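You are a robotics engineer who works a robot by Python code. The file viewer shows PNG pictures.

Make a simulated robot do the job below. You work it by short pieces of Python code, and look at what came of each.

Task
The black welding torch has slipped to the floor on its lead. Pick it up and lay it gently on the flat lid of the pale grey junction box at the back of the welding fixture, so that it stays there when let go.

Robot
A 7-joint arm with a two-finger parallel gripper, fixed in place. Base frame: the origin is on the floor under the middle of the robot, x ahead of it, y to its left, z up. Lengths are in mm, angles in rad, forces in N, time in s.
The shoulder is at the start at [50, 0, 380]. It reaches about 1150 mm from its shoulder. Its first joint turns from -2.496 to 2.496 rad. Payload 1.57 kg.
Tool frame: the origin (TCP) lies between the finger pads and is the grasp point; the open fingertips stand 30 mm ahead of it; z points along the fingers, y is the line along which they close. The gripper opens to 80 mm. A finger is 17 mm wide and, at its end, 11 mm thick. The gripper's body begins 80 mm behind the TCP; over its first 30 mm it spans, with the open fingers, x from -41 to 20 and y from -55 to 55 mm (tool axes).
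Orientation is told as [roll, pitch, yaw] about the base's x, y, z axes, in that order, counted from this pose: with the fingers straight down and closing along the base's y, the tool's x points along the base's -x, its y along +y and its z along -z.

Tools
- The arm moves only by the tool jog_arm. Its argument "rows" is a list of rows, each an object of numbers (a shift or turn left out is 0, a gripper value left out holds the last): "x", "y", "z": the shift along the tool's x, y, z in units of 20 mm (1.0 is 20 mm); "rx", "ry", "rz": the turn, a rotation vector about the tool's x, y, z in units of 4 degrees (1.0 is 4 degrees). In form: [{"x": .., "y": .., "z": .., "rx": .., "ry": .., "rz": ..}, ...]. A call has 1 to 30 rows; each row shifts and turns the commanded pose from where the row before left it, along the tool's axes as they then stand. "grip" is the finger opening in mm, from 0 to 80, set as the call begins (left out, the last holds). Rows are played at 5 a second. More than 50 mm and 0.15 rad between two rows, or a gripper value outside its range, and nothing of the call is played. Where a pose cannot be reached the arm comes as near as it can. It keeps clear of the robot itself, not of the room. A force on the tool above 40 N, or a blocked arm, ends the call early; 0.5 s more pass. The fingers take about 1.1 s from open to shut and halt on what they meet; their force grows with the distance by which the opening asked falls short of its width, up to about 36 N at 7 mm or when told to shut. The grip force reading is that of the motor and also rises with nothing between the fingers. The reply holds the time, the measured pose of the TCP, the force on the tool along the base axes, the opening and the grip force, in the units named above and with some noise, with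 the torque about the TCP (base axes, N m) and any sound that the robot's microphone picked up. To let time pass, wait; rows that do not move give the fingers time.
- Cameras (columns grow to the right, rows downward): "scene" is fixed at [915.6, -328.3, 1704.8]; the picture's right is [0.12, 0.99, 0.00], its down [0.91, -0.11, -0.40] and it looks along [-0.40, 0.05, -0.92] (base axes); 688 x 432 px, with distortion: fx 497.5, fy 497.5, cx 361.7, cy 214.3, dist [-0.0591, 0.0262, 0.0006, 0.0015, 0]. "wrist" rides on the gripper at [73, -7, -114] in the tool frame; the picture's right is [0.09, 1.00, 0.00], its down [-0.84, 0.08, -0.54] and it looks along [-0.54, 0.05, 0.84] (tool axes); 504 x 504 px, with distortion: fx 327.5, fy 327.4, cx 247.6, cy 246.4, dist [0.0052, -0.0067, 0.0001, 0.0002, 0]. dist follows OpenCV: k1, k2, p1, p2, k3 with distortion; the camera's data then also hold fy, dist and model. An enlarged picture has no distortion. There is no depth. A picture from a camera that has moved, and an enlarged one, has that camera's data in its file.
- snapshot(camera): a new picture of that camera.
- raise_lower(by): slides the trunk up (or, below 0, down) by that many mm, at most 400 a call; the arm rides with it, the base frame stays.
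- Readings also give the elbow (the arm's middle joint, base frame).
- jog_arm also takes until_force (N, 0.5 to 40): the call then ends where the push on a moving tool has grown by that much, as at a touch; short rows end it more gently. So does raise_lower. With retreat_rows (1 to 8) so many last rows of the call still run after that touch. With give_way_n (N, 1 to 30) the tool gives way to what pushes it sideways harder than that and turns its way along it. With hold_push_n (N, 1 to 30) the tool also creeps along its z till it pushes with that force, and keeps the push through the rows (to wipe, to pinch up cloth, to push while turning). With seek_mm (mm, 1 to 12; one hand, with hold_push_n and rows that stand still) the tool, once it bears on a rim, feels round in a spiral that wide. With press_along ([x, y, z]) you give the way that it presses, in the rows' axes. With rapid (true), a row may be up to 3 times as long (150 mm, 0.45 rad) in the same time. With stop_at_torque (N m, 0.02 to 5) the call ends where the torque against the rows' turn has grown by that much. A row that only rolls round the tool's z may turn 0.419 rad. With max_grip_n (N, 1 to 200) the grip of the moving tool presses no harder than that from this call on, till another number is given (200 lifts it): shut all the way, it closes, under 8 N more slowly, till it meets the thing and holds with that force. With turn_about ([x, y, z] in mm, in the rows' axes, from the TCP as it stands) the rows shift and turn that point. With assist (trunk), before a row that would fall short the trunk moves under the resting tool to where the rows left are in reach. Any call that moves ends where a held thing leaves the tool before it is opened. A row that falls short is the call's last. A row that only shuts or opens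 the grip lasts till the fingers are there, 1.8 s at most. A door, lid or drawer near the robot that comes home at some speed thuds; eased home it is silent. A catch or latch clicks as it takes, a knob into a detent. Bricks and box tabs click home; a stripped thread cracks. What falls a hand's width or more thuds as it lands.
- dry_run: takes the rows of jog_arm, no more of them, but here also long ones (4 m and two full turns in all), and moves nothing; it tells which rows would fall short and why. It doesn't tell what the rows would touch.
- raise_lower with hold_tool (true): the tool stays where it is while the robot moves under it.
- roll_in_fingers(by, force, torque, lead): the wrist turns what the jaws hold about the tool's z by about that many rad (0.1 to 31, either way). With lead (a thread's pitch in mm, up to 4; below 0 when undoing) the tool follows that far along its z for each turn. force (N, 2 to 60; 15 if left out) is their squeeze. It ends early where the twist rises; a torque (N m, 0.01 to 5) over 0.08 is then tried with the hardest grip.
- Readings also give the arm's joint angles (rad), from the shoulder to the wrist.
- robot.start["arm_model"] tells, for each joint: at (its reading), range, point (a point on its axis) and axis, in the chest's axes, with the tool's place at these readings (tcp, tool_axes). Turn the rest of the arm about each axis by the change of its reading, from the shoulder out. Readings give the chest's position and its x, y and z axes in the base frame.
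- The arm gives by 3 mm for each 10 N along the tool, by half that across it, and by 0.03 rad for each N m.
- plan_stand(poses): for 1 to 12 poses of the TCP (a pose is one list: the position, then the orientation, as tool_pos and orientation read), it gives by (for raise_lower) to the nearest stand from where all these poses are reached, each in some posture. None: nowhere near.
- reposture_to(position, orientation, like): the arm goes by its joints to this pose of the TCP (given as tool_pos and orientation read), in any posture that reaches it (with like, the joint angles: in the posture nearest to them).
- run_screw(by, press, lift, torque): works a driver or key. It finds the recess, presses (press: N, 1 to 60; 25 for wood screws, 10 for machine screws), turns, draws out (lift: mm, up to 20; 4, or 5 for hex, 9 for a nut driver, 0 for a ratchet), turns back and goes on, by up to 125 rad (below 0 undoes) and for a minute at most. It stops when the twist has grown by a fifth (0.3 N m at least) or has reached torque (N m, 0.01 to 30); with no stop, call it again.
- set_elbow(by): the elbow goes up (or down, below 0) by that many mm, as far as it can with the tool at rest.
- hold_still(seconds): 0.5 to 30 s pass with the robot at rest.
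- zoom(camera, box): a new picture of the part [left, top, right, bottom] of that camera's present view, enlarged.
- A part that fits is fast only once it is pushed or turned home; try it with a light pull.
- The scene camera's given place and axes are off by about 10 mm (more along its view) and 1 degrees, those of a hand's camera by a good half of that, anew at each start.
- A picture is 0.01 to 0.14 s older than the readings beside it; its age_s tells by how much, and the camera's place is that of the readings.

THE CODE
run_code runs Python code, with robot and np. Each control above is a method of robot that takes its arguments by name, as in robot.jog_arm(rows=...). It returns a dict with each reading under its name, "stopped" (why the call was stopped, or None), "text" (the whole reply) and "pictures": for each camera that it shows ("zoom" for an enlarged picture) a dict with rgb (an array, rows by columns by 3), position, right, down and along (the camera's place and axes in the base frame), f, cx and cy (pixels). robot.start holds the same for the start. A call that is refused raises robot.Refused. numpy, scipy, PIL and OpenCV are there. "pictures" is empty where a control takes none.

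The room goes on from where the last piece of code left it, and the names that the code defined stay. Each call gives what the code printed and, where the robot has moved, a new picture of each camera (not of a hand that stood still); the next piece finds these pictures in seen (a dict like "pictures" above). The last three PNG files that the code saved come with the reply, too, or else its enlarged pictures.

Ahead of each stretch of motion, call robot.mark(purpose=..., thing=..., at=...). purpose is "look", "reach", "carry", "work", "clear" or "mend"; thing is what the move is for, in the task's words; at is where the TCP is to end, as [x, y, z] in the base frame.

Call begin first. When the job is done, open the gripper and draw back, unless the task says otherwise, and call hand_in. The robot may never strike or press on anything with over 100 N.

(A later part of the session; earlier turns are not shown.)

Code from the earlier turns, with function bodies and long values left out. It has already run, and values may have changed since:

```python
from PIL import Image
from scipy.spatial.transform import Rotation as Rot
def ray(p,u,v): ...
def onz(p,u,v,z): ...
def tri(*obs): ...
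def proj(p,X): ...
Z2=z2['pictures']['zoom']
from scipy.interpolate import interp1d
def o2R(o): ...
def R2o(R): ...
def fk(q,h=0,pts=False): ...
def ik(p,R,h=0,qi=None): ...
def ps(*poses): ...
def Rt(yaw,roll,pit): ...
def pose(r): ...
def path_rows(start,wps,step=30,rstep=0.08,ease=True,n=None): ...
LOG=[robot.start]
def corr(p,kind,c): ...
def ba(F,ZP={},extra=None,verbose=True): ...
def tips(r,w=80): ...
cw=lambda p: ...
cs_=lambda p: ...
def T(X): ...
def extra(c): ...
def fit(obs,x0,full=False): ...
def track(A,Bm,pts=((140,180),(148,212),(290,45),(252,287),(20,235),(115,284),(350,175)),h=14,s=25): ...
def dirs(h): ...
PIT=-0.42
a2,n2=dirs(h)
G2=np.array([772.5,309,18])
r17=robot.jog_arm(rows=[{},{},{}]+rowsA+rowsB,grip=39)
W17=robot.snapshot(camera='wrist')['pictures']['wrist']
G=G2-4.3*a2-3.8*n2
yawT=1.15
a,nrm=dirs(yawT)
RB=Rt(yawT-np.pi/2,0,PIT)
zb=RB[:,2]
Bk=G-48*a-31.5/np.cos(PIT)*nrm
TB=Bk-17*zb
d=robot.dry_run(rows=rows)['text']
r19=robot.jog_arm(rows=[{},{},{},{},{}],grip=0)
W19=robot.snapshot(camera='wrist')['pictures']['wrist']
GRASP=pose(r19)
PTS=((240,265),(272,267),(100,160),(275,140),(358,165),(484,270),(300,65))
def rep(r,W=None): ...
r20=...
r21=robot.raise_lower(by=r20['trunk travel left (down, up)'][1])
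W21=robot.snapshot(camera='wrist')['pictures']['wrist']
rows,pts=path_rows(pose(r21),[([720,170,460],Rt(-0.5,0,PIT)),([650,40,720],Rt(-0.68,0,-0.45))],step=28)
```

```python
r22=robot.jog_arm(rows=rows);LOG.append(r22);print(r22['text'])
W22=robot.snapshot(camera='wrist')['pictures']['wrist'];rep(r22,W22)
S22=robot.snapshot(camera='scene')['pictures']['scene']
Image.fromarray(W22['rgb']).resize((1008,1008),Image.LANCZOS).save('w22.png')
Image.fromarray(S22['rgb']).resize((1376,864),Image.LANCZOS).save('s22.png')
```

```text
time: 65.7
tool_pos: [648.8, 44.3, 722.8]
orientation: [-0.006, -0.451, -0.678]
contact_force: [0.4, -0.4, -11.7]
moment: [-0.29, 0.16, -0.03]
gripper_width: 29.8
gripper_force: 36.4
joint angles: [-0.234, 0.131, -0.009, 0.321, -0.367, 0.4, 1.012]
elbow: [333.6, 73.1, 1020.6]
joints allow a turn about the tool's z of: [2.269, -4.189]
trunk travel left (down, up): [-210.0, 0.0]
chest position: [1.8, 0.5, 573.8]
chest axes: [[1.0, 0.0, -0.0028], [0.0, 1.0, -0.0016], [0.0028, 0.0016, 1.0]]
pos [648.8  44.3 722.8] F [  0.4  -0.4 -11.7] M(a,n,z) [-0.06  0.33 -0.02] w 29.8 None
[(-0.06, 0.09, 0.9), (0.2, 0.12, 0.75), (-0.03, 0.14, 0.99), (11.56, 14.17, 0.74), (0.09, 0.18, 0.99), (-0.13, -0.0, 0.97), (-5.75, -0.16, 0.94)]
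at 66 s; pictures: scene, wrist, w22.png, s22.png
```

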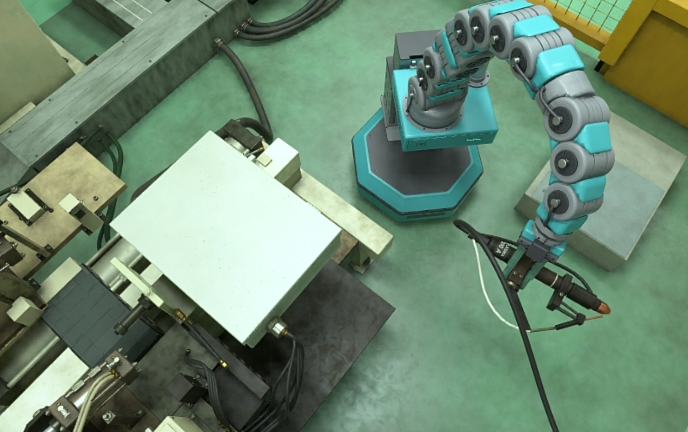

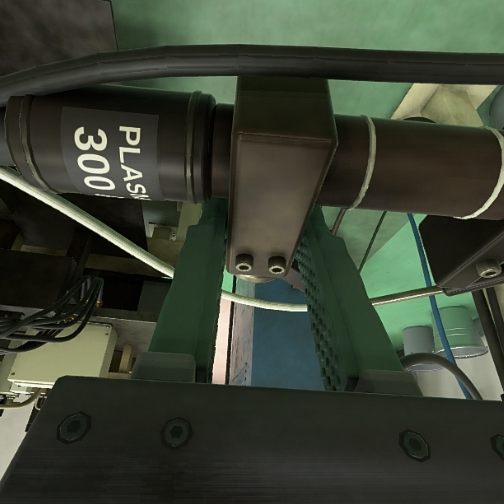

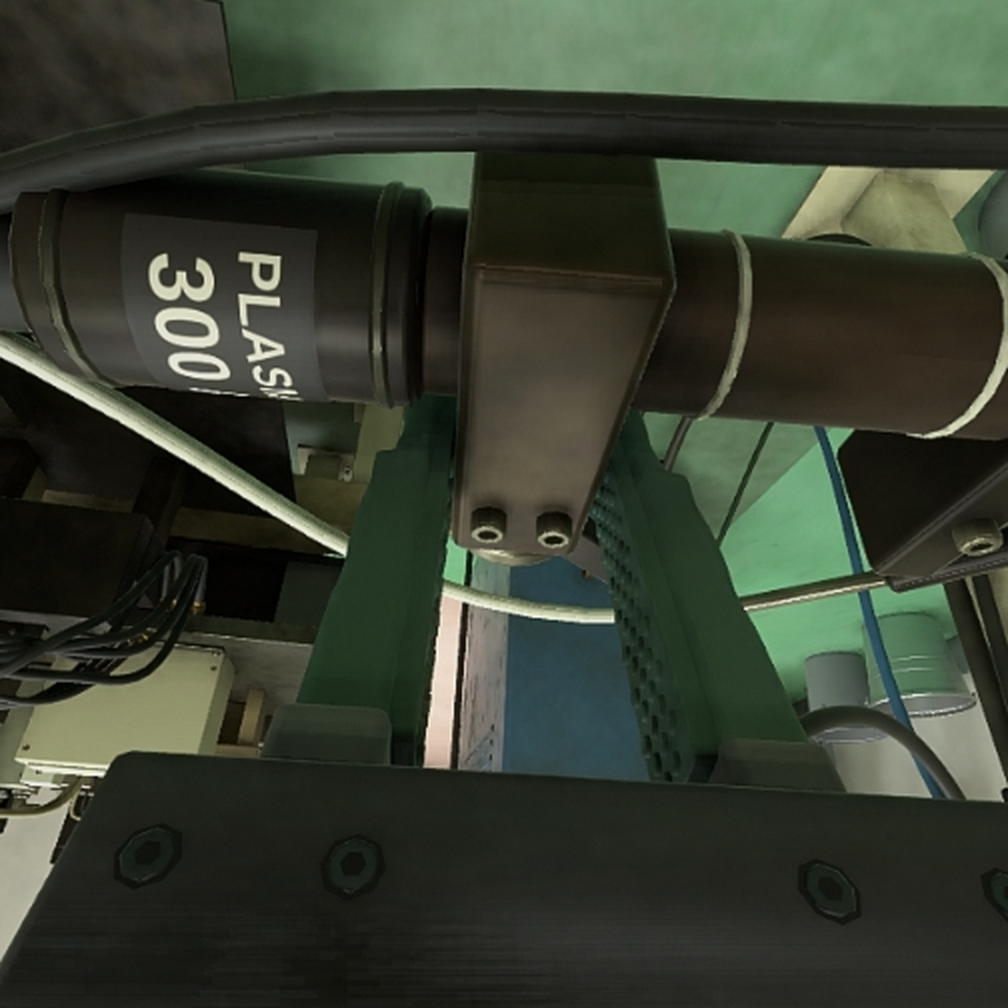

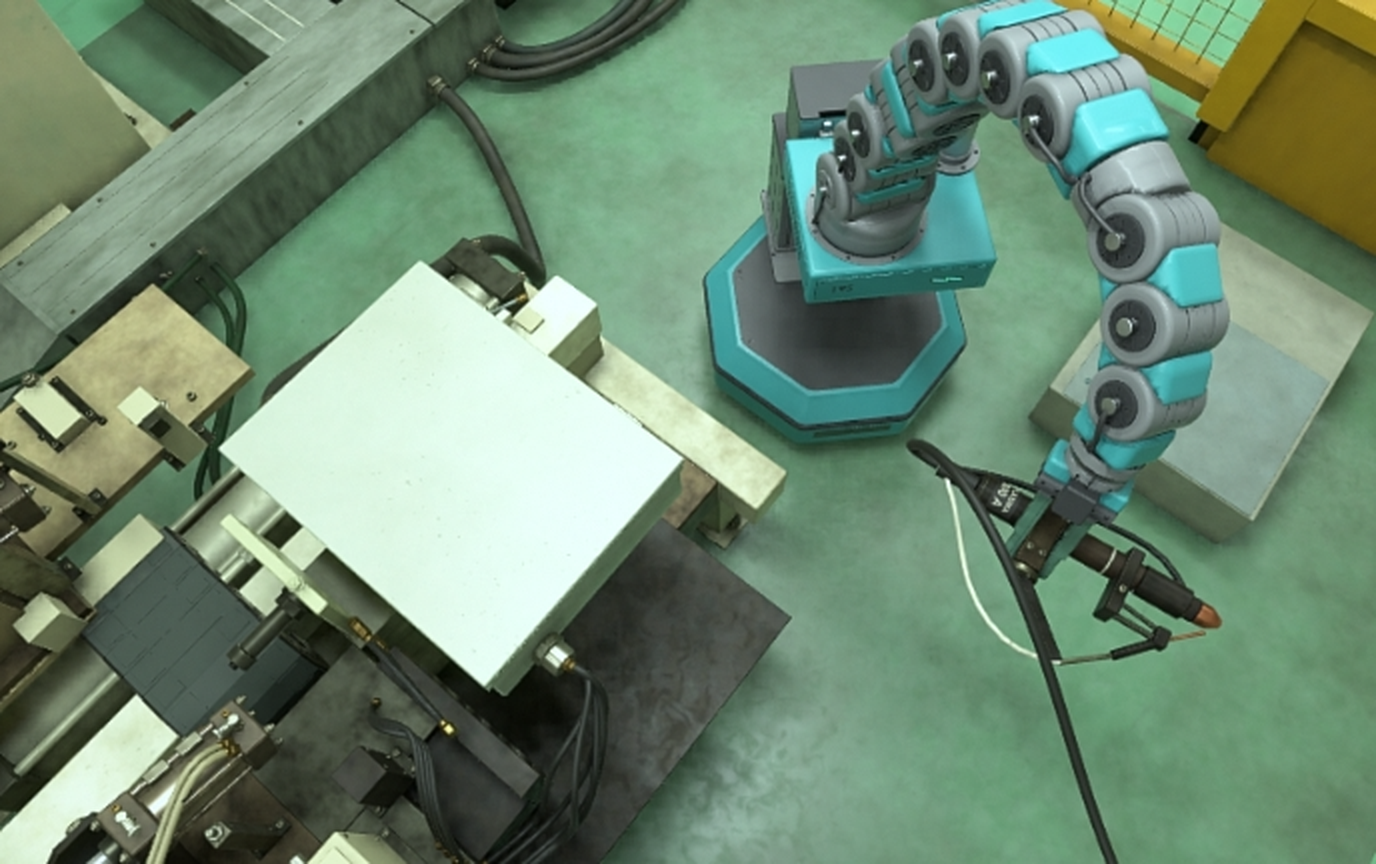

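```python
Zl=robot.zoom(camera='scene',box=[430,200,640,432])['pictures']['zoom']
Zm=robot.zoom(camera='wrist',box=[0,230,180,410])['pictures']['zoom']
LC=[(287,48),(487,199),(338,375),(129,192)]
def lid(z): return [onz(cs_(Z2),u,v,z) for u,v in LC]
def camat(p,R):
    p0,R0_=pose(r22);W=cw(W22);q=dict(W);D=R@R0_.T
    q['position']=np.array(p)+D@(W['position']-p0)
    for k in('right','down','along'): q[k]=D@W[k]
    return q
for z in (600,700,800,900):
    L=lid(z);print(z,[x[:2].round() for x in L],round(np.linalg.norm(L[0]-L[1])),round(np.linalg.norm(L[2]-L[1])))
    print('   now',[proj(cw(W22),x).round() for x in L[1:3]],' next',[proj(camat([590,-140,880],Rt(-0.85,0,-0.5)),x).round() for x in L[1:3]])
for p,pit in (([590,-140,880],-0.5),([590,-140,880],-0.6),([560,-300,860],-0.5),([520,-430,850],-0.5),([480,-530,820],-0.5),([480,-530,780],-0.42)):
    rows,_=path_rows(pose(r22),[(p,Rt(-0.85,0,pit))],step=40);print(p,pit,robot.dry_run(rows=rows)['text'])
```

```text
600 [array([ 137., -620.]), array([ 459., -306.]), array([ 705., -547.]), array([ 380., -867.])] 450 344
   now [array([-259.,  114.]), array([-27., 293.])]  next [array([ 31., -32.]), array([141., 202.])]
700 [array([ 208., -593.]), array([ 501., -308.]), array([ 724., -527.]), array([ 429., -818.])] 409 313
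   now [array([-285.,  252.]), array([-39., 358.])]  next [array([41., 72.]), array([145., 252.])]
800 [array([ 278., -566.]), array([ 542., -310.]), array([ 743., -507.]), array([ 477., -769.])] 368 282
   now [array([-305.,  418.]), array([-54., 437.])]  next [array([ 54., 195.]), array([151., 311.])]
900 [array([ 349., -540.]), array([ 583., -311.]), array([ 762., -487.]), array([ 526., -720.])] 328 251
   now [array([-285.,  589.]), array([-70., 535.])]  next [array([ 69., 342.]), array([157., 384.])]
[590, -140, 880] -0.5 every row is in reach
[590, -140, 880] -0.6 every row is in reach
[560, -300, 860] -0.5 every row is in reach
[520, -430, 850] -0.5 every row is in reach
[480, -530, 820] -0.5 every row is in reach
[480, -530, 780] -0.42 every row is in reach
at 66 s; pictures: scene, wrist, 312_zoom.png, 313_zoom.png
```

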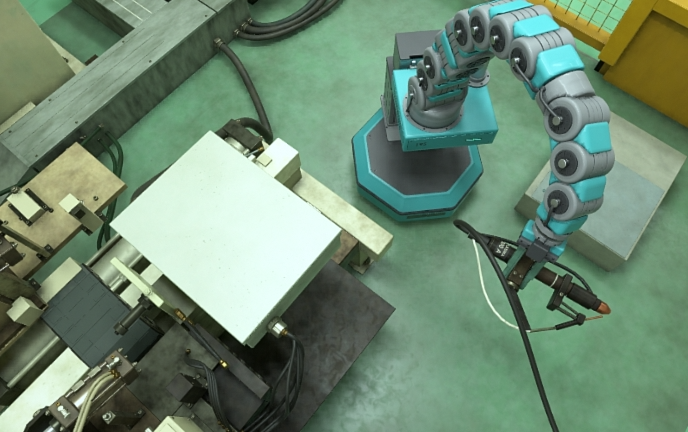

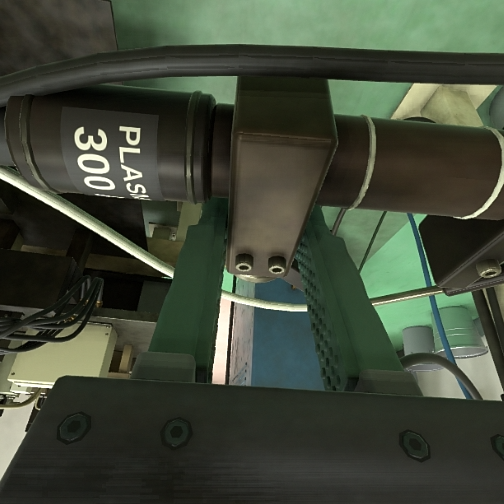

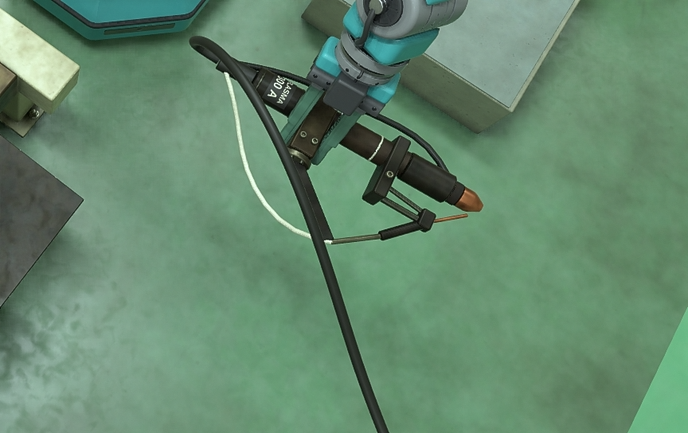

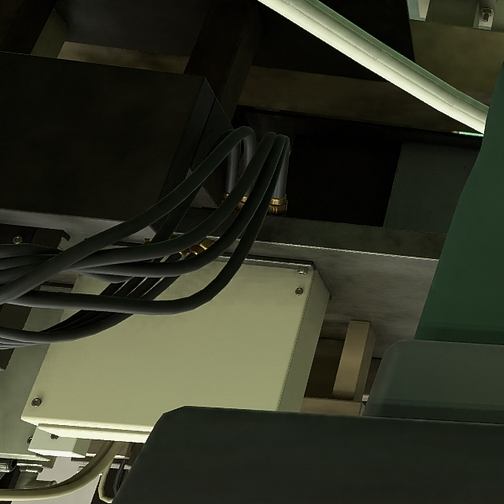

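```python
robot.mark(purpose='carry',thing='black welding torch',at=[590,-140,860])
rows,pts=path_rows(pose(r22),[([590,-140,860],Rt(-0.82,0,-0.46))],step=28)
d=robot.dry_run(rows=rows)['text'];print(d)
if d.startswith('every'):
    r23=robot.jog_arm(rows=rows);LOG.append(r23);print(r23['text'])
    W23=robot.snapshot(camera='wrist')['pictures']['wrist'];rep(r23,W23)
    S23=robot.snapshot(camera='scene')['pictures']['scene']
    Image.fromarray(W23['rgb']).resize((1008,1008),Image.LANCZOS).save('w23.png')
    Image.fromarray(S23['rgb']).resize((1376,864),Image.LANCZOS).save('s23.png')
    for z in (600,650,700,750,800,850): print(z,[(2*proj(cw(W23),x)).round() for x in lid(z)[1:3]])
```

```text
every row is in reach
time: 68.4
tool_pos: [587.9, -142.0, 857.4]
orientation: [0.0, -0.46, -0.823]
contact_force: [0.0, -1.2, -10.8]
moment: [-0.34, 0.2, -0.02]
gripper_width: 29.8
gripper_force: 35.9
joint angles: [-0.086, 0.082, 0.098, 0.258, -0.52, 0.508, 0.764]
elbow: [269.1, -36.8, 1070.2]
joints allow a turn about the tool's z of: [2.443, -3.84]
trunk travel left (down, up): [-210.0, 0.0]
chest position: [2.0, 0.2, 572.7]
chest axes: [[1.0, 0.0, -0.0023], [0.0, 1.0, -0.0005], [0.0023, 0.0005, 1.0]]
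pos [ 587.9 -142.   857.4] F [  0.   -1.2 -10.8] M(a,n,z) [-0.11  0.38 -0.01] w 29.8 None
[(-0.04, 0.19, 0.84), (0.25, 0.19, 0.7), (-0.02, 0.22, 0.98), (-2.28, -0.02, 0.87), (0.97, -3.17, 0.97), (0.01, 0.11, 0.93), (-25.0, -1.0, 0.87)]
600 [array([ 51., -18.]), array([266., 443.])]
650 [array([57., 82.]), array([269., 492.])]
700 [array([ 65., 192.]), array([272., 546.])]
750 [array([ 73., 314.]), array([276., 605.])]
800 [array([ 82., 450.]), array([281., 672.])]
850 [array([ 92., 600.]), array([286., 745.])]
at 69 s; pictures: scene, wrist, w23.png, s23.png
```

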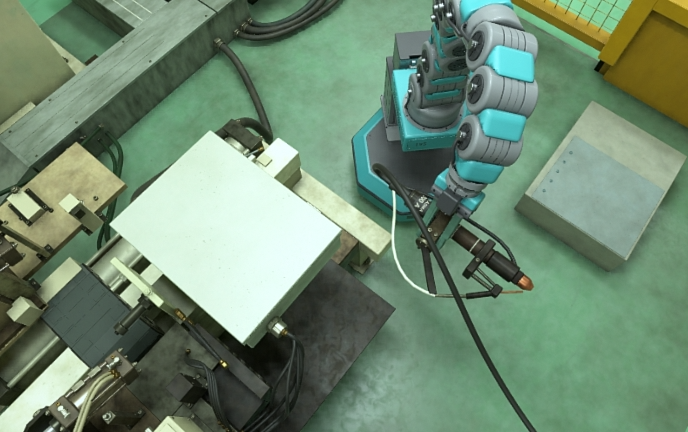

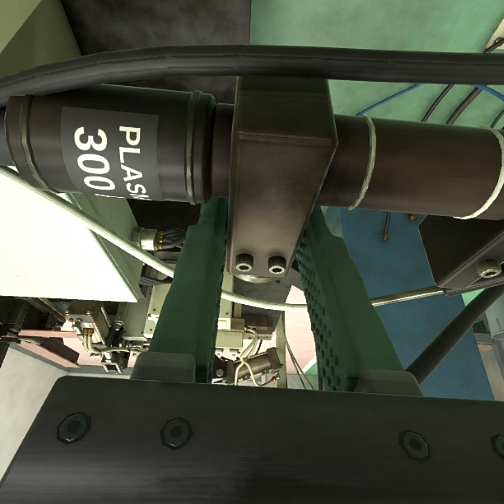

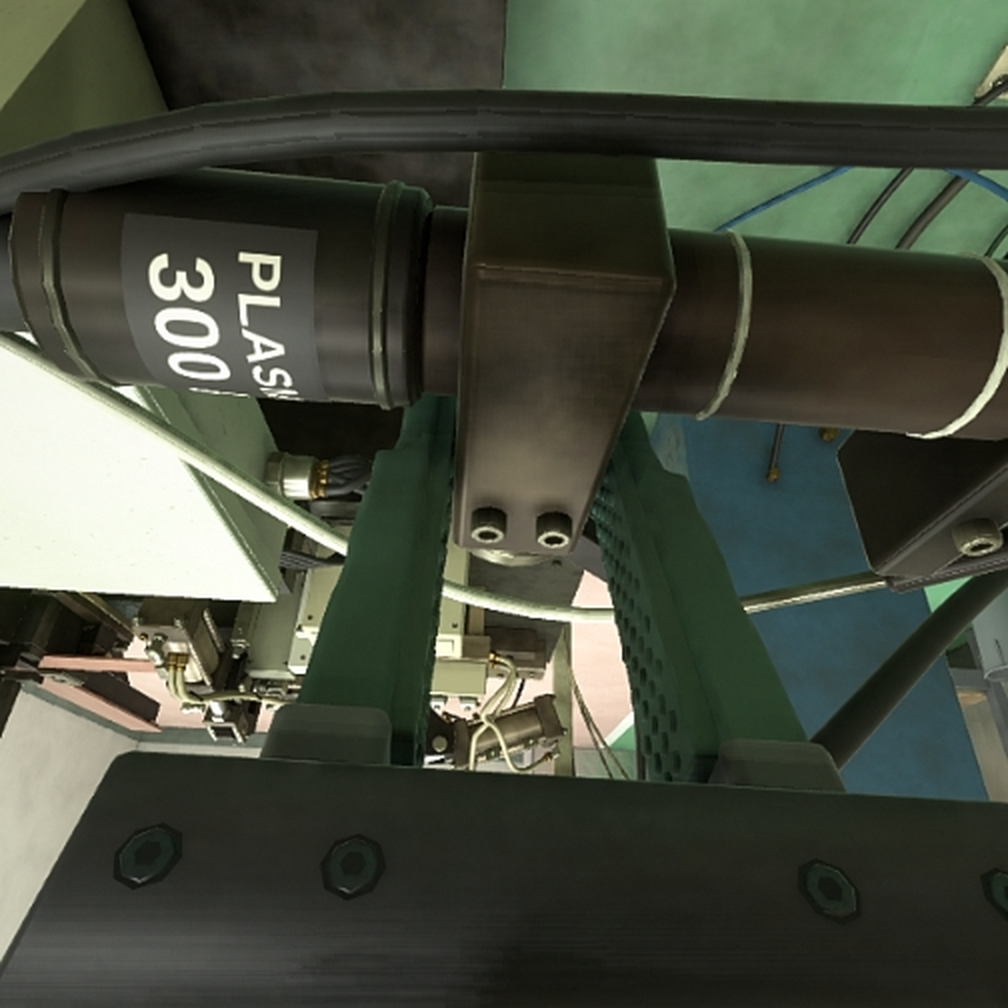

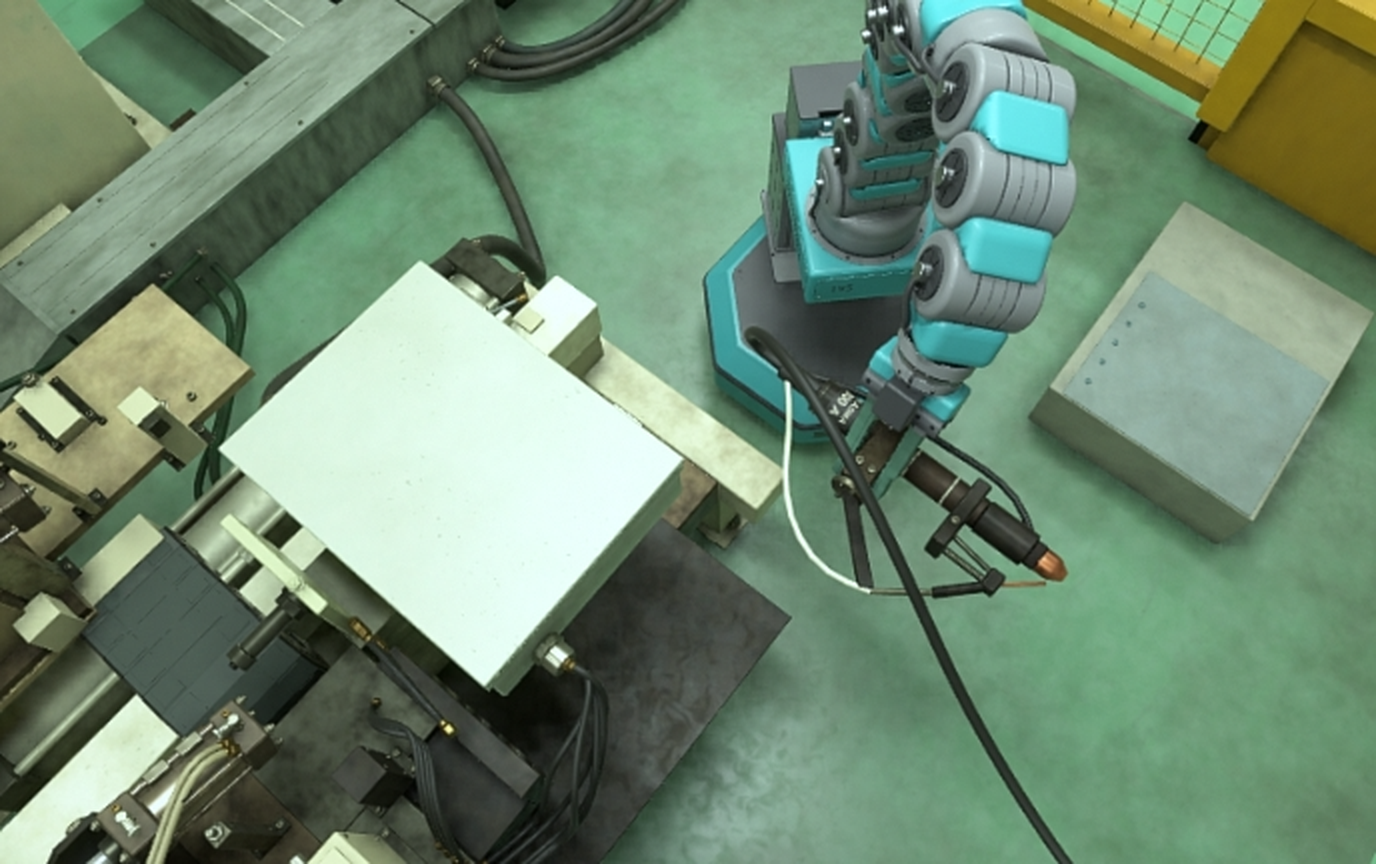

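```python
Xc,e=tri((cs_(Z2),338,375),(cw(W23),275/2,599/2));print(Xc,e)
ZL=Xc[2];L=lid(ZL);LCEN=np.mean(L,0);print([x.round() for x in L],LCEN)
e1=(L[1]-L[0])+(L[2]-L[3]);hl=np.arctan2(e1[1],e1[0]);print(hl,np.linalg.norm(e1)/2,np.linalg.norm(L[2]-L[1]))
sl=np.array([(760,338),(790,368),(830,425),(870,500),(905,575),(940,650),(985,735),(1025,800),(1062,860)])/2
si=interp1d(np.linspace(0,1,len(sl)),sl,axis=0)(np.linspace(0,1,400))
for u,v in [(830,758),(870,712),(920,655),(960,615),(1000,578)]:
    b=min(((tri((cw(W23),u/2,v/2),(cs_(S23),x,y))[1][0],x,y) for x,y in si))
    print(tri((cw(W23),u/2,v/2),(cs_(S23),b[1],b[2])),np.round(b,1)*2)
# the torch's outline in the hand
OUT={'rear':(-173,0),'loop':(-215,0),'noz':(151,0),'feed':(26,-125),'wht':(-60,-115),'hose':(0,42),'blk':(-47,-57)}
OT={k:GRASP[1].T@(G+u*a+v*nrm-GRASP[0]) for k,(u,v) in OUT.items()}
def lidco(X):
    d=X-LCEN;return np.round([d@dirs(hl)[0],d@dirs(hl)[1]])
def place(hd,cu,cv):
    Rz=Rot.from_euler('z',hd-yawT).as_matrix();R=Rz@GRASP[1]
    mid=LCEN+cu*dirs(hl)[0]+cv*dirs(hl)[1]
    p=mid-R@(GRASP[1].T@(G-11*a-30*nrm-GRASP[0]));p[2]=ZL+GRASP[0][2]
    return p,R
for hd in (0.77,0.9):
    p,R=place(hd,5,10);print(hd,p.round(),R2o(R).round(3),{k:lidco(p+R@v).tolist() for k,v in OT.items()})
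    rows,_=path_rows(pose(r23),[(p+[0,0,30],R)],step=30);rb,_=path_rows((p+[0,0,30],R),[(p,R)],n=2,ease=False);print(robot.dry_run(rows=rows+rb)['text'])
```

```text
[ 732.5 -518.1  744.9] [0.3, 0.3]
[array([ 239., -581.,  745.]), array([ 519., -309.,  745.]), array([ 733., -518.,  745.]), array([ 451., -796.,  745.])] [ 485.50096953 -550.92922088  744.9       ]
0.7751492934899732 393.4510528075515 299.04687776779497
(array([ 716.6, -134.5,  891.1]), [0.1, 0.1]) [2.000e-01 9.096e+02 5.848e+02]
(array([ 733.4, -125.6,  876.1]), [0.1, 0.1]) [2.000e-01 9.200e+02 6.074e+02]
(array([ 760. , -112.6,  853.8]), [0.1, 0.1]) [2.000e-01 9.362e+02 6.420e+02]
(array([ 782.2, -100.6,  835.6]), [0.2, 0.2]) [4.000e-01 9.504e+02 6.698e+02]
(array([808.7, -86.6, 815.6]), [0.1, 0.1]) [2.000e-01 9.676e+02 7.022e+02]
0.77 [ 455. -563.  778.] [-0.001 -0.424 -0.806] {'rear': [-157.0, 41.0], 'loop': [-199.0, 41.0], 'noz': [167.0, 39.0], 'feed': [42.0, -85.0], 'wht': [-44.0, -75.0], 'hose': [16.0, 82.0], 'blk': [-31.0, -17.0]}
every row is in reach
0.9 [ 458. -567.  778.] [-0.001 -0.424 -0.676] {'rear': [-159.0, 20.0], 'loop': [-201.0, 14.0], 'noz': [162.0, 60.0], 'feed': [54.0, -80.0], 'wht': [-33.0, -80.0], 'hose': [7.0, 83.0], 'blk': [-27.0, -21.0]}
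every row is in reach
at 69 s; pictures: scene, wrist
```

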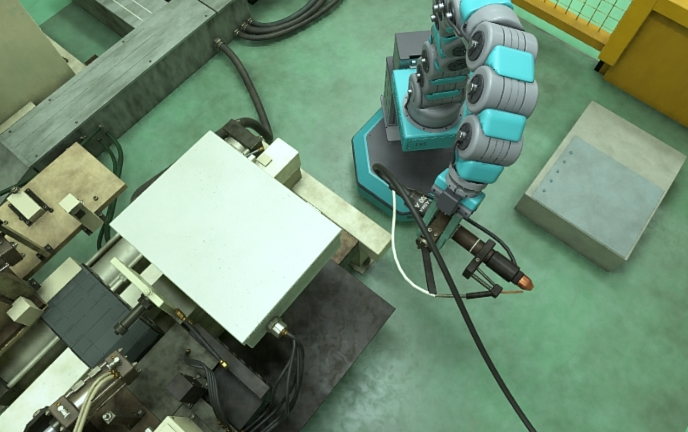

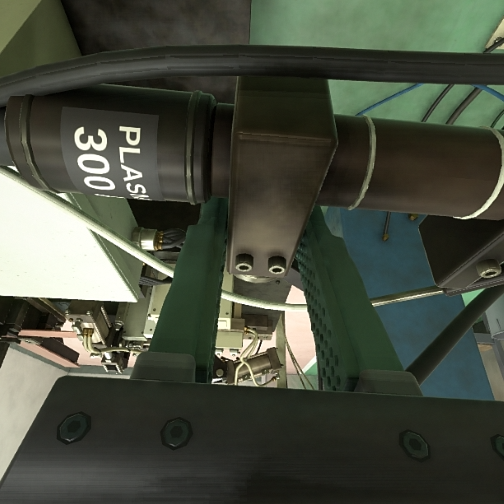

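```python
PL,RL=place(0.86,8,8);print(PL)
robot.mark(purpose='carry',thing='black welding torch',at=PL.round().tolist())
rows,pts=path_rows(pose(r23),[([545,-310,855],Rt(-0.76,0,-0.45)),([490,-465,828],RL)],step=26)
d=robot.dry_run(rows=rows)['text'];print(d)
if d.startswith('every'):
    r24=robot.jog_arm(rows=rows);LOG.append(r24);print(r24['text'])
    W24=robot.snapshot(camera='wrist')['pictures']['wrist'];rep(r24,W24)
    S24=robot.snapshot(camera='scene')['pictures']['scene']
    Image.fromarray(S24['rgb']).resize((1376,864),Image.LANCZOS).save('s24.png')
```

```text
[ 460.60638817 -564.89895111  778.3       ]
every row is in reach
time: 72.8
tool_pos: [491.5, -468.1, 823.9]
orientation: [0.007, -0.43, -0.723]
contact_force: [0.3, 0.4, -10.4]
moment: [-0.39, 0.14, 0.0]
gripper_width: 29.8
gripper_force: 36.3
joint angles: [0.147, 0.133, 0.347, 0.14, -0.667, 0.517, -0.052]
elbow: [238.9, -234.8, 1016.6]
joints allow a turn about the tool's z of: [3.491, -2.793]
trunk travel left (down, up): [-210.0, 0.0]
chest position: [1.2, -1.4, 573.8]
chest axes: [[1.0, 0.0, -0.0019], [0.0, 1.0, 0.0015], [0.0019, -0.0015, 1.0]]
pos [ 491.5 -468.1  823.9] F [  0.3   0.4 -10.4] M(a,n,z) [-0.15  0.39  0.  ] w 29.8 None
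[(0.1, 0.35, 0.87), (0.24, 0.28, 0.88), (-0.01, 0.32, 0.96), (-3.74, 0.08, 0.8), (0.97, -4.05, 0.97), (0.1, 0.14, 0.92), (-25.0, -1.0, 0.9)]
at 73 s; pictures: scene, wrist, s24.png
```

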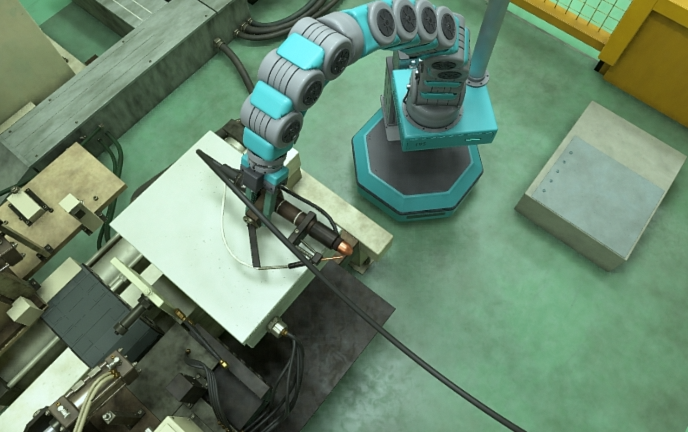

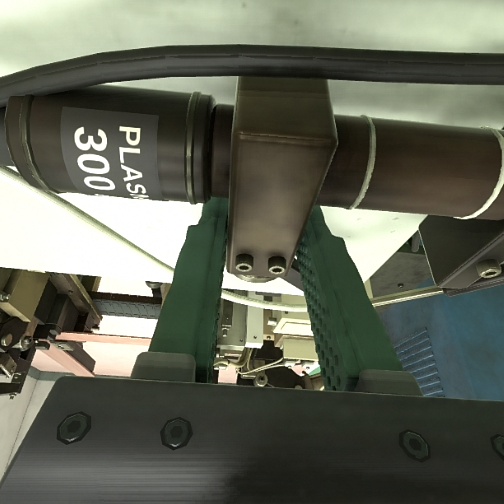

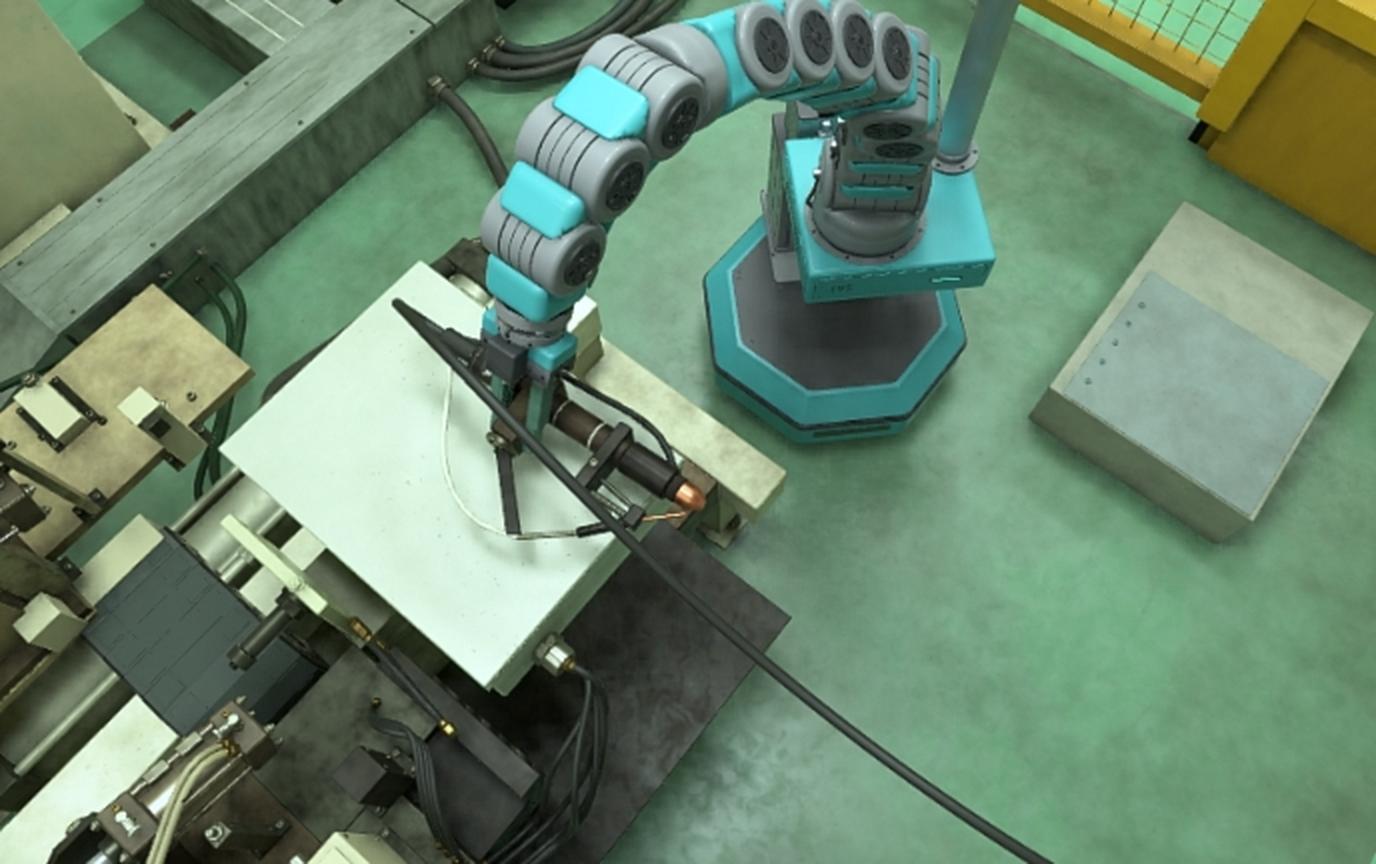

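```python
robot.mark(purpose='carry',thing='black welding torch',at=PL.round().tolist())
rows,pts=path_rows(pose(r24),[(PL+[0,0,13],RL)],step=20)
r25=robot.jog_arm(rows=rows);LOG.append(r25);print(r25['text'])
f=np.array(r25['contact_force'])
if r25['stopped'] is None and np.hypot(f[0],f[1])<4 and f[2]<-7:
    rows,_=path_rows(pose(r25),[(PL-[0,0,8],RL)],step=1.6,ease=False)
    r26=robot.jog_arm(rows=rows,until_force=9);LOG.append(r26);print(r26['text'])
    W26=robot.snapshot(camera='wrist')['pictures']['wrist'];rep(r26,W26)
Z=robot.zoom(camera='scene',box=[100,110,380,360])
```

```text
time: 75.9
tool_pos: [458.6, -561.9, 792.1]
orientation: [-0.002, -0.418, -0.711]
contact_force: [-0.3, 0.8, -9.4]
moment: [-0.4, 0.16, 0.03]
gripper_width: 29.8
gripper_force: 35.5
joint angles: [0.237, 0.244, 0.377, 0.009, -0.456, 0.576, -0.391]
elbow: [279.3, -285.6, 963.4]
joints allow a turn about the tool's z of: [3.491, -2.618]
trunk travel left (down, up): [-210.0, 0.0]
chest position: [1.2, -1.6, 573.8]
chest axes: [[1.0, 0.0, -0.0019], [0.0, 1.0, 0.002], [0.0019, -0.002, 1.0]]
time: 78.3
tool_pos: [461.4, -565.3, 784.9]
orientation: [0.0, -0.418, -0.713]
contact_force: [0.0, 0.2, -10.0]
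moment: [-0.43, 0.14, 0.0]
gripper_width: 29.8
gripper_force: 36.2
joint angles: [0.232, 0.243, 0.386, 0.017, -0.464, 0.565, -0.386]
elbow: [276.7, -284.5, 958.7]
joints allow a turn about the tool's z of: [3.491, -2.618]
trunk travel left (down, up): [-209.0, 1.0]
chest position: [1.2, -1.7, 573.8]
chest axes: [[1.0, 0.0, -0.002], [0.0, 1.0, 0.0021], [0.002, -0.0021, 1.0]]
stopped in row 10: the force on the tool changed by as much as was asked; the commanded pose now lies on the row's line, as far along as the tool got
pos [ 461.4 -565.3  784.9] F [  0.    0.2 -10. ] M(a,n,z) [-0.17  0.42 -0.  ] w 29.8 stopped in row 10: the force on the tool changed by as much as was asked; the commanded pose now lies on the row's line, as far along as the tool got
[(0.09, 0.45, 0.84), (0.28, 0.34, 0.87), (-0.01, 0.31, 0.97), (-14.6, -0.96, 0.76), (0.16, 0.37, 0.97), (0.07, 0.12, 0.9), (-25.0, -1.0, 0.88)]
at 78 s; pictures: scene, wrist, 337_zoom.png
```

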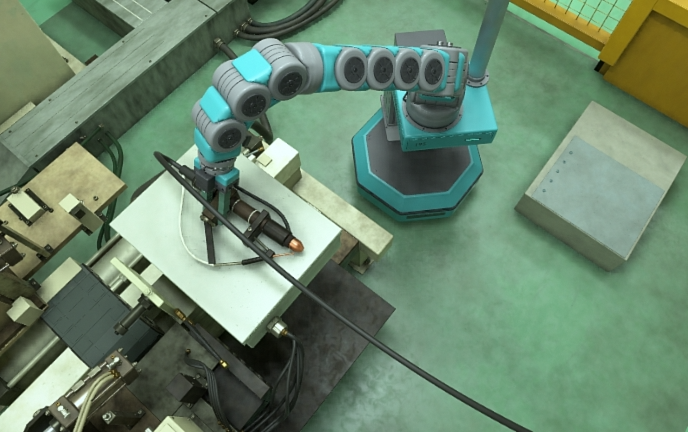

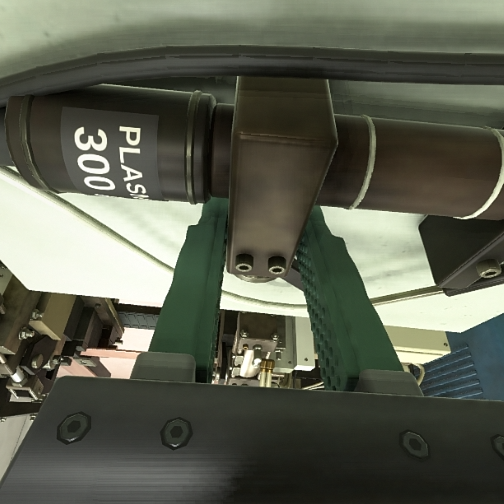

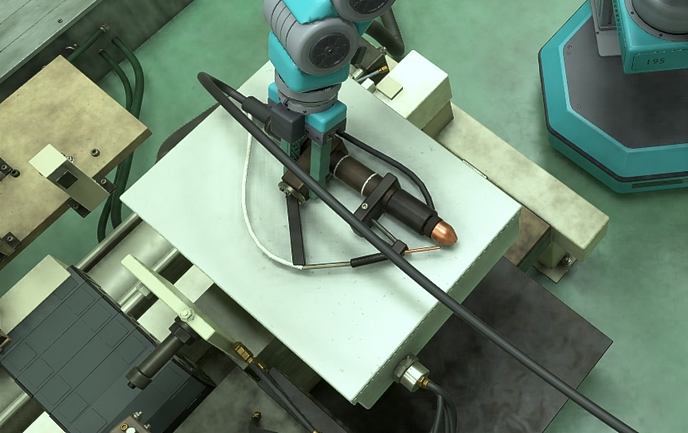

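```python
def vrows(R,dz,n):
    d=R.T@np.array([0,0,dz])/20/n
    return [dict(x=float(d[0]),y=float(d[1]),z=float(d[2])) for i in range(n)]
r27=robot.jog_arm(rows=vrows(pose(r26)[1],-6,5)+[{},{},{}]);LOG.append(r27);print(r27['text']);rep(r27)
```

```text
time: 80.0
tool_pos: [459.4, -564.8, 784.7]
orientation: [0.002, -0.42, -0.714]
contact_force: [-1.2, -0.4, 5.9]
mean force: [-0.42, 0.12, 5.67]
moment: [-0.19, -0.03, 0.09]
gripper_width: 29.8
gripper_force: 36.1
joint angles: [0.232, 0.241, 0.387, 0.019, -0.463, 0.564, -0.382]
elbow: [274.1, -288.4, 961.7]
joints allow a turn about the tool's z of: [3.491, -2.618]
trunk travel left (down, up): [-209.0, 1.0]
chest position: [0.5, -0.4, 573.3]
chest axes: [[1.0, 0.0, -0.0008], [0.0, 1.0, 0.0008], [0.0008, -0.0008, 1.0]]
pos [ 459.4 -564.8  784.7] F [-0.42  0.12  5.67] M(a,n,z) [-0.15  0.13  0.09] w 29.8 None
at 80 s; pictures: scene, wrist
```

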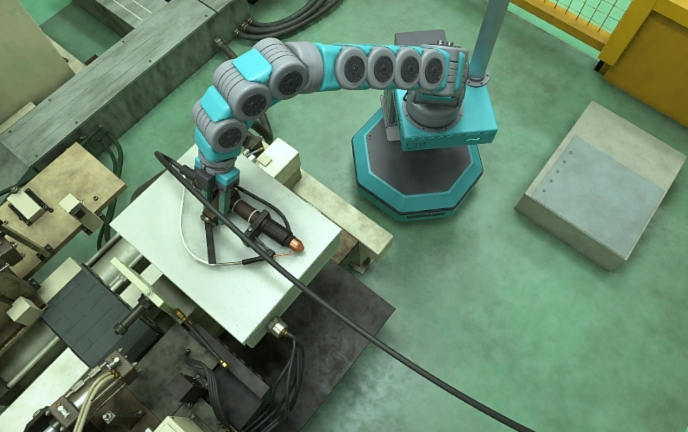

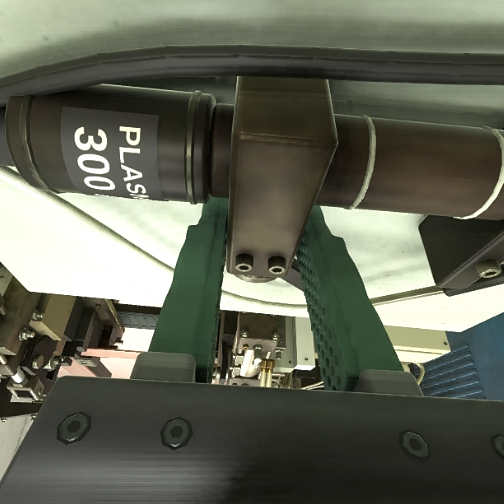

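```python
c=pose(r27);zb=c[1][:,2]
st=(c[0]+[0,0,2.5],c[1])
wp=[(st[0]-65*zb,c[1]),(st[0]-130*zb+[-25,40,0],Rt(-0.72,0,-0.5))]
rowsA=vrows(c[1],2.5,2)+[{},{},{}]
rowsB,pts=path_rows(st,wp,step=22);print(pts.round())
d=robot.dry_run(rows=rowsA+rowsB)['text'];print(d)
if d.startswith('every'):
    robot.mark(purpose='clear',thing='black welding torch',at=wp[-1][0].round().tolist())
    r28=robot.jog_arm(rows=rowsA,grip=44);LOG.append(r28);print(r28['text'])
    if r28['gripper_width']>40 and np.linalg.norm(r28['contact_force'])<6:
        r29=robot.jog_arm(rows=rowsB);LOG.append(r29);print(r29['text'])
Z=robot.zoom(camera='scene',box=[100,110,380,360])
```

```text
[[ 458. -564.  794.]
 [ 454. -561.  807.]
 [ 448. -556.  825.]
 [ 441. -550.  842.]
 [ 433. -541.  858.]
 [ 425. -530.  871.]
 [ 415. -518.  883.]
 [ 405. -505.  895.]
 [ 398. -495.  902.]
 [ 394. -490.  906.]]
every row is in reach
time: 81.1
tool_pos: [459.1, -564.3, 781.0]
orientation: [0.001, -0.417, -0.716]
contact_force: [0.6, 1.7, 3.2]
mean force: [-0.06, 1.31, 2.69]
moment: [0.0, 0.06, -0.02]
gripper_width: 43.8
gripper_force: 0.0
joint angles: [0.227, 0.239, 0.389, 0.023, -0.473, 0.559, -0.379]
elbow: [273.0, -284.1, 961.7]
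joints allow a turn about the tool's z of: [3.491, -2.618]
trunk travel left (down, up): [-209.0, 1.0]
chest position: [0.6, -0.4, 573.3]
chest axes: [[1.0, 0.0, -0.0011], [0.0, 1.0, 0.0009], [0.0011, -0.0009, 1.0]]
time: 84.3
tool_pos: [394.5, -489.3, 899.0]
orientation: [-0.001, -0.501, -0.72]
contact_force: [-0.7, -0.3, 0.2]
moment: [0.02, -0.01, -0.01]
gripper_width: 43.8
gripper_force: 0.1
joint angles: [0.419, 0.094, 0.274, 0.159, -0.52, 0.529, -0.175]
elbow: [155.6, -231.6, 1061.2]
joints allow a turn about the tool's z of: [3.142, -2.793]
trunk travel left (down, up): [-209.0, 1.0]
chest position: [0.1, -0.5, 575.3]
chest axes: [[1.0, 0.0, -0.0004], [0.0, 1.0, 0.0009], [0.0004, -0.0009, 1.0]]
at 84 s; pictures: scene, wrist, 344_zoom.png
```

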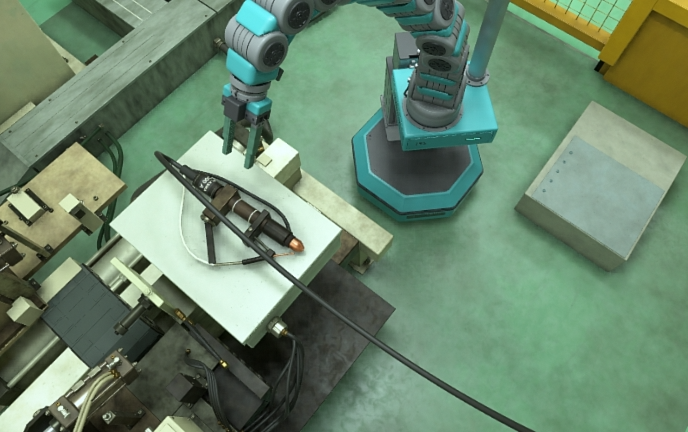

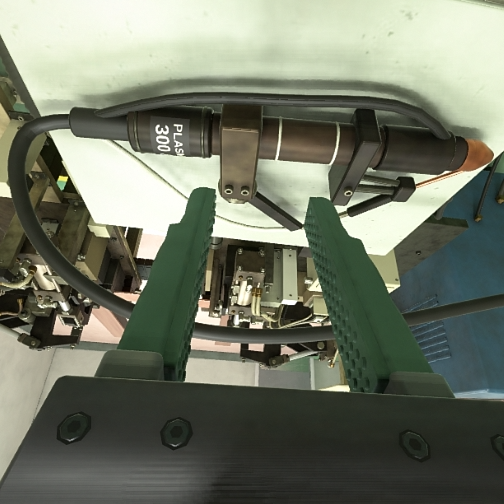

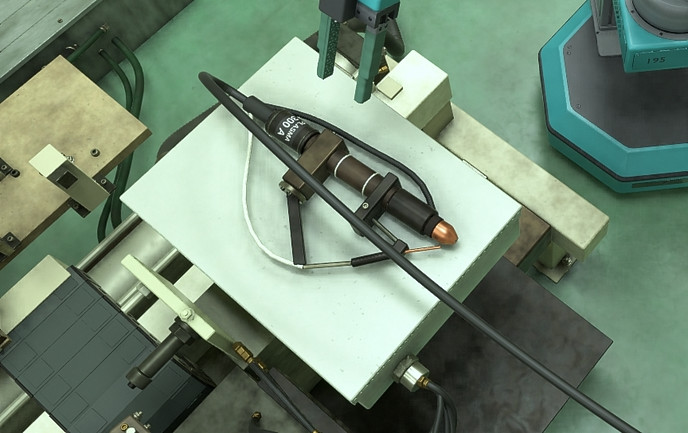

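```python
A=robot.zoom(camera='scene',box=[140,130,320,290])['pictures']['zoom']
r30=robot.hold_still(seconds=5);print(r30['text'])
Bq=robot.zoom(camera='scene',box=[140,130,320,290])['pictures']['zoom']
pts=[tuple(proj(cs_(A),X).round().astype(int)) for X in [pose(r27)[0]+pose(r27)[1]@OT[k] for k in ('rear','noz','feed','blk')]]
print(pts,track(A,Bq,pts))
```

```text
time: 89.3
tool_pos: [394.8, -489.5, 898.9]
orientation: [-0.001, -0.501, -0.72]
contact_force: [-1.0, 0.0, 0.4]
mean force: [0.07, -0.13, 0.07]
moment: [-0.02, 0.01, 0.02]
gripper_width: 43.8
gripper_force: 0.1
joint angles: [0.419, 0.096, 0.274, 0.159, -0.52, 0.529, -0.175]
elbow: [155.6, -231.6, 1061.2]
trunk travel left (down, up): [-209.0, 1.0]
chest position: [0.1, -0.5, 575.3]
chest axes: [[1.0, 0.0, -0.0005], [0.0, 1.0, 0.0009], [0.0005, -0.0009, 1.0]]
[(np.int64(207), np.int64(114)), (np.int64(534), np.int64(326)), (np.int64(295), np.int64(371)), (np.int64(280), np.int64(250))] [(0.01, -0.0, 1.0), (0.04, 0.04, 1.0), (-0.0, -0.02, 1.0), (-0.02, 0.01, 1.0)]
at 89 s; pictures: scene, wrist, 346_zoom.png, 348_zoom.png
```

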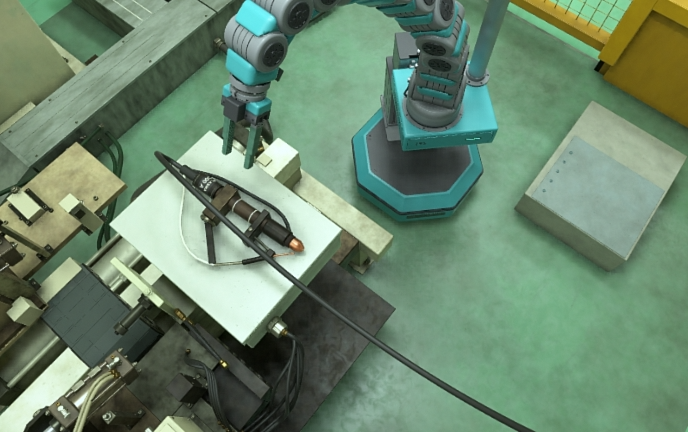

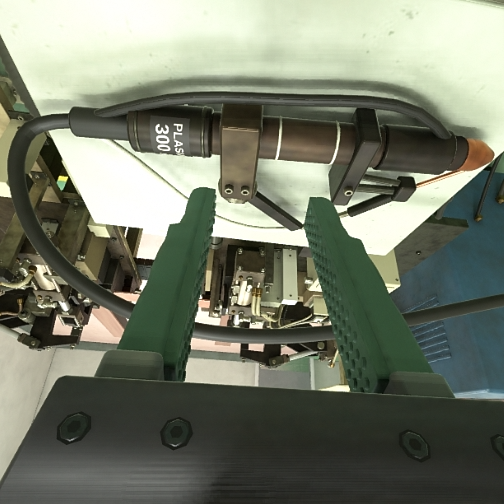

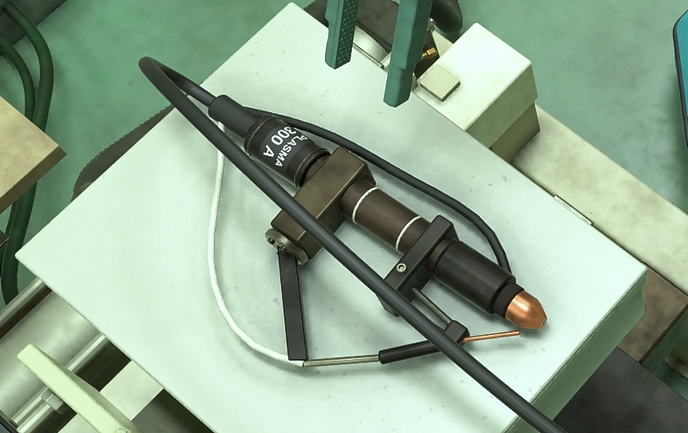

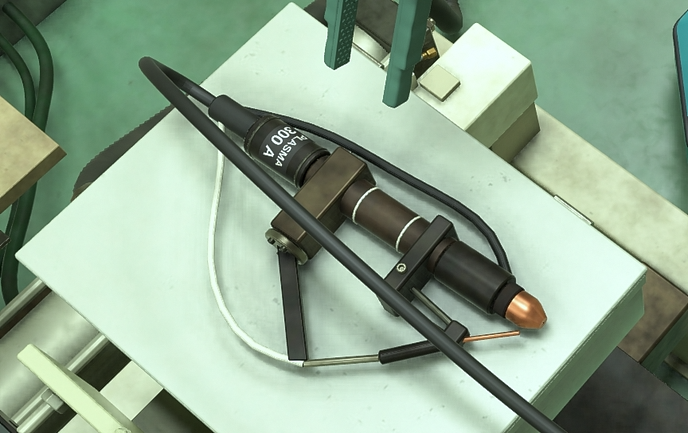

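Request:
hand_in()

```text
Handed in.
```

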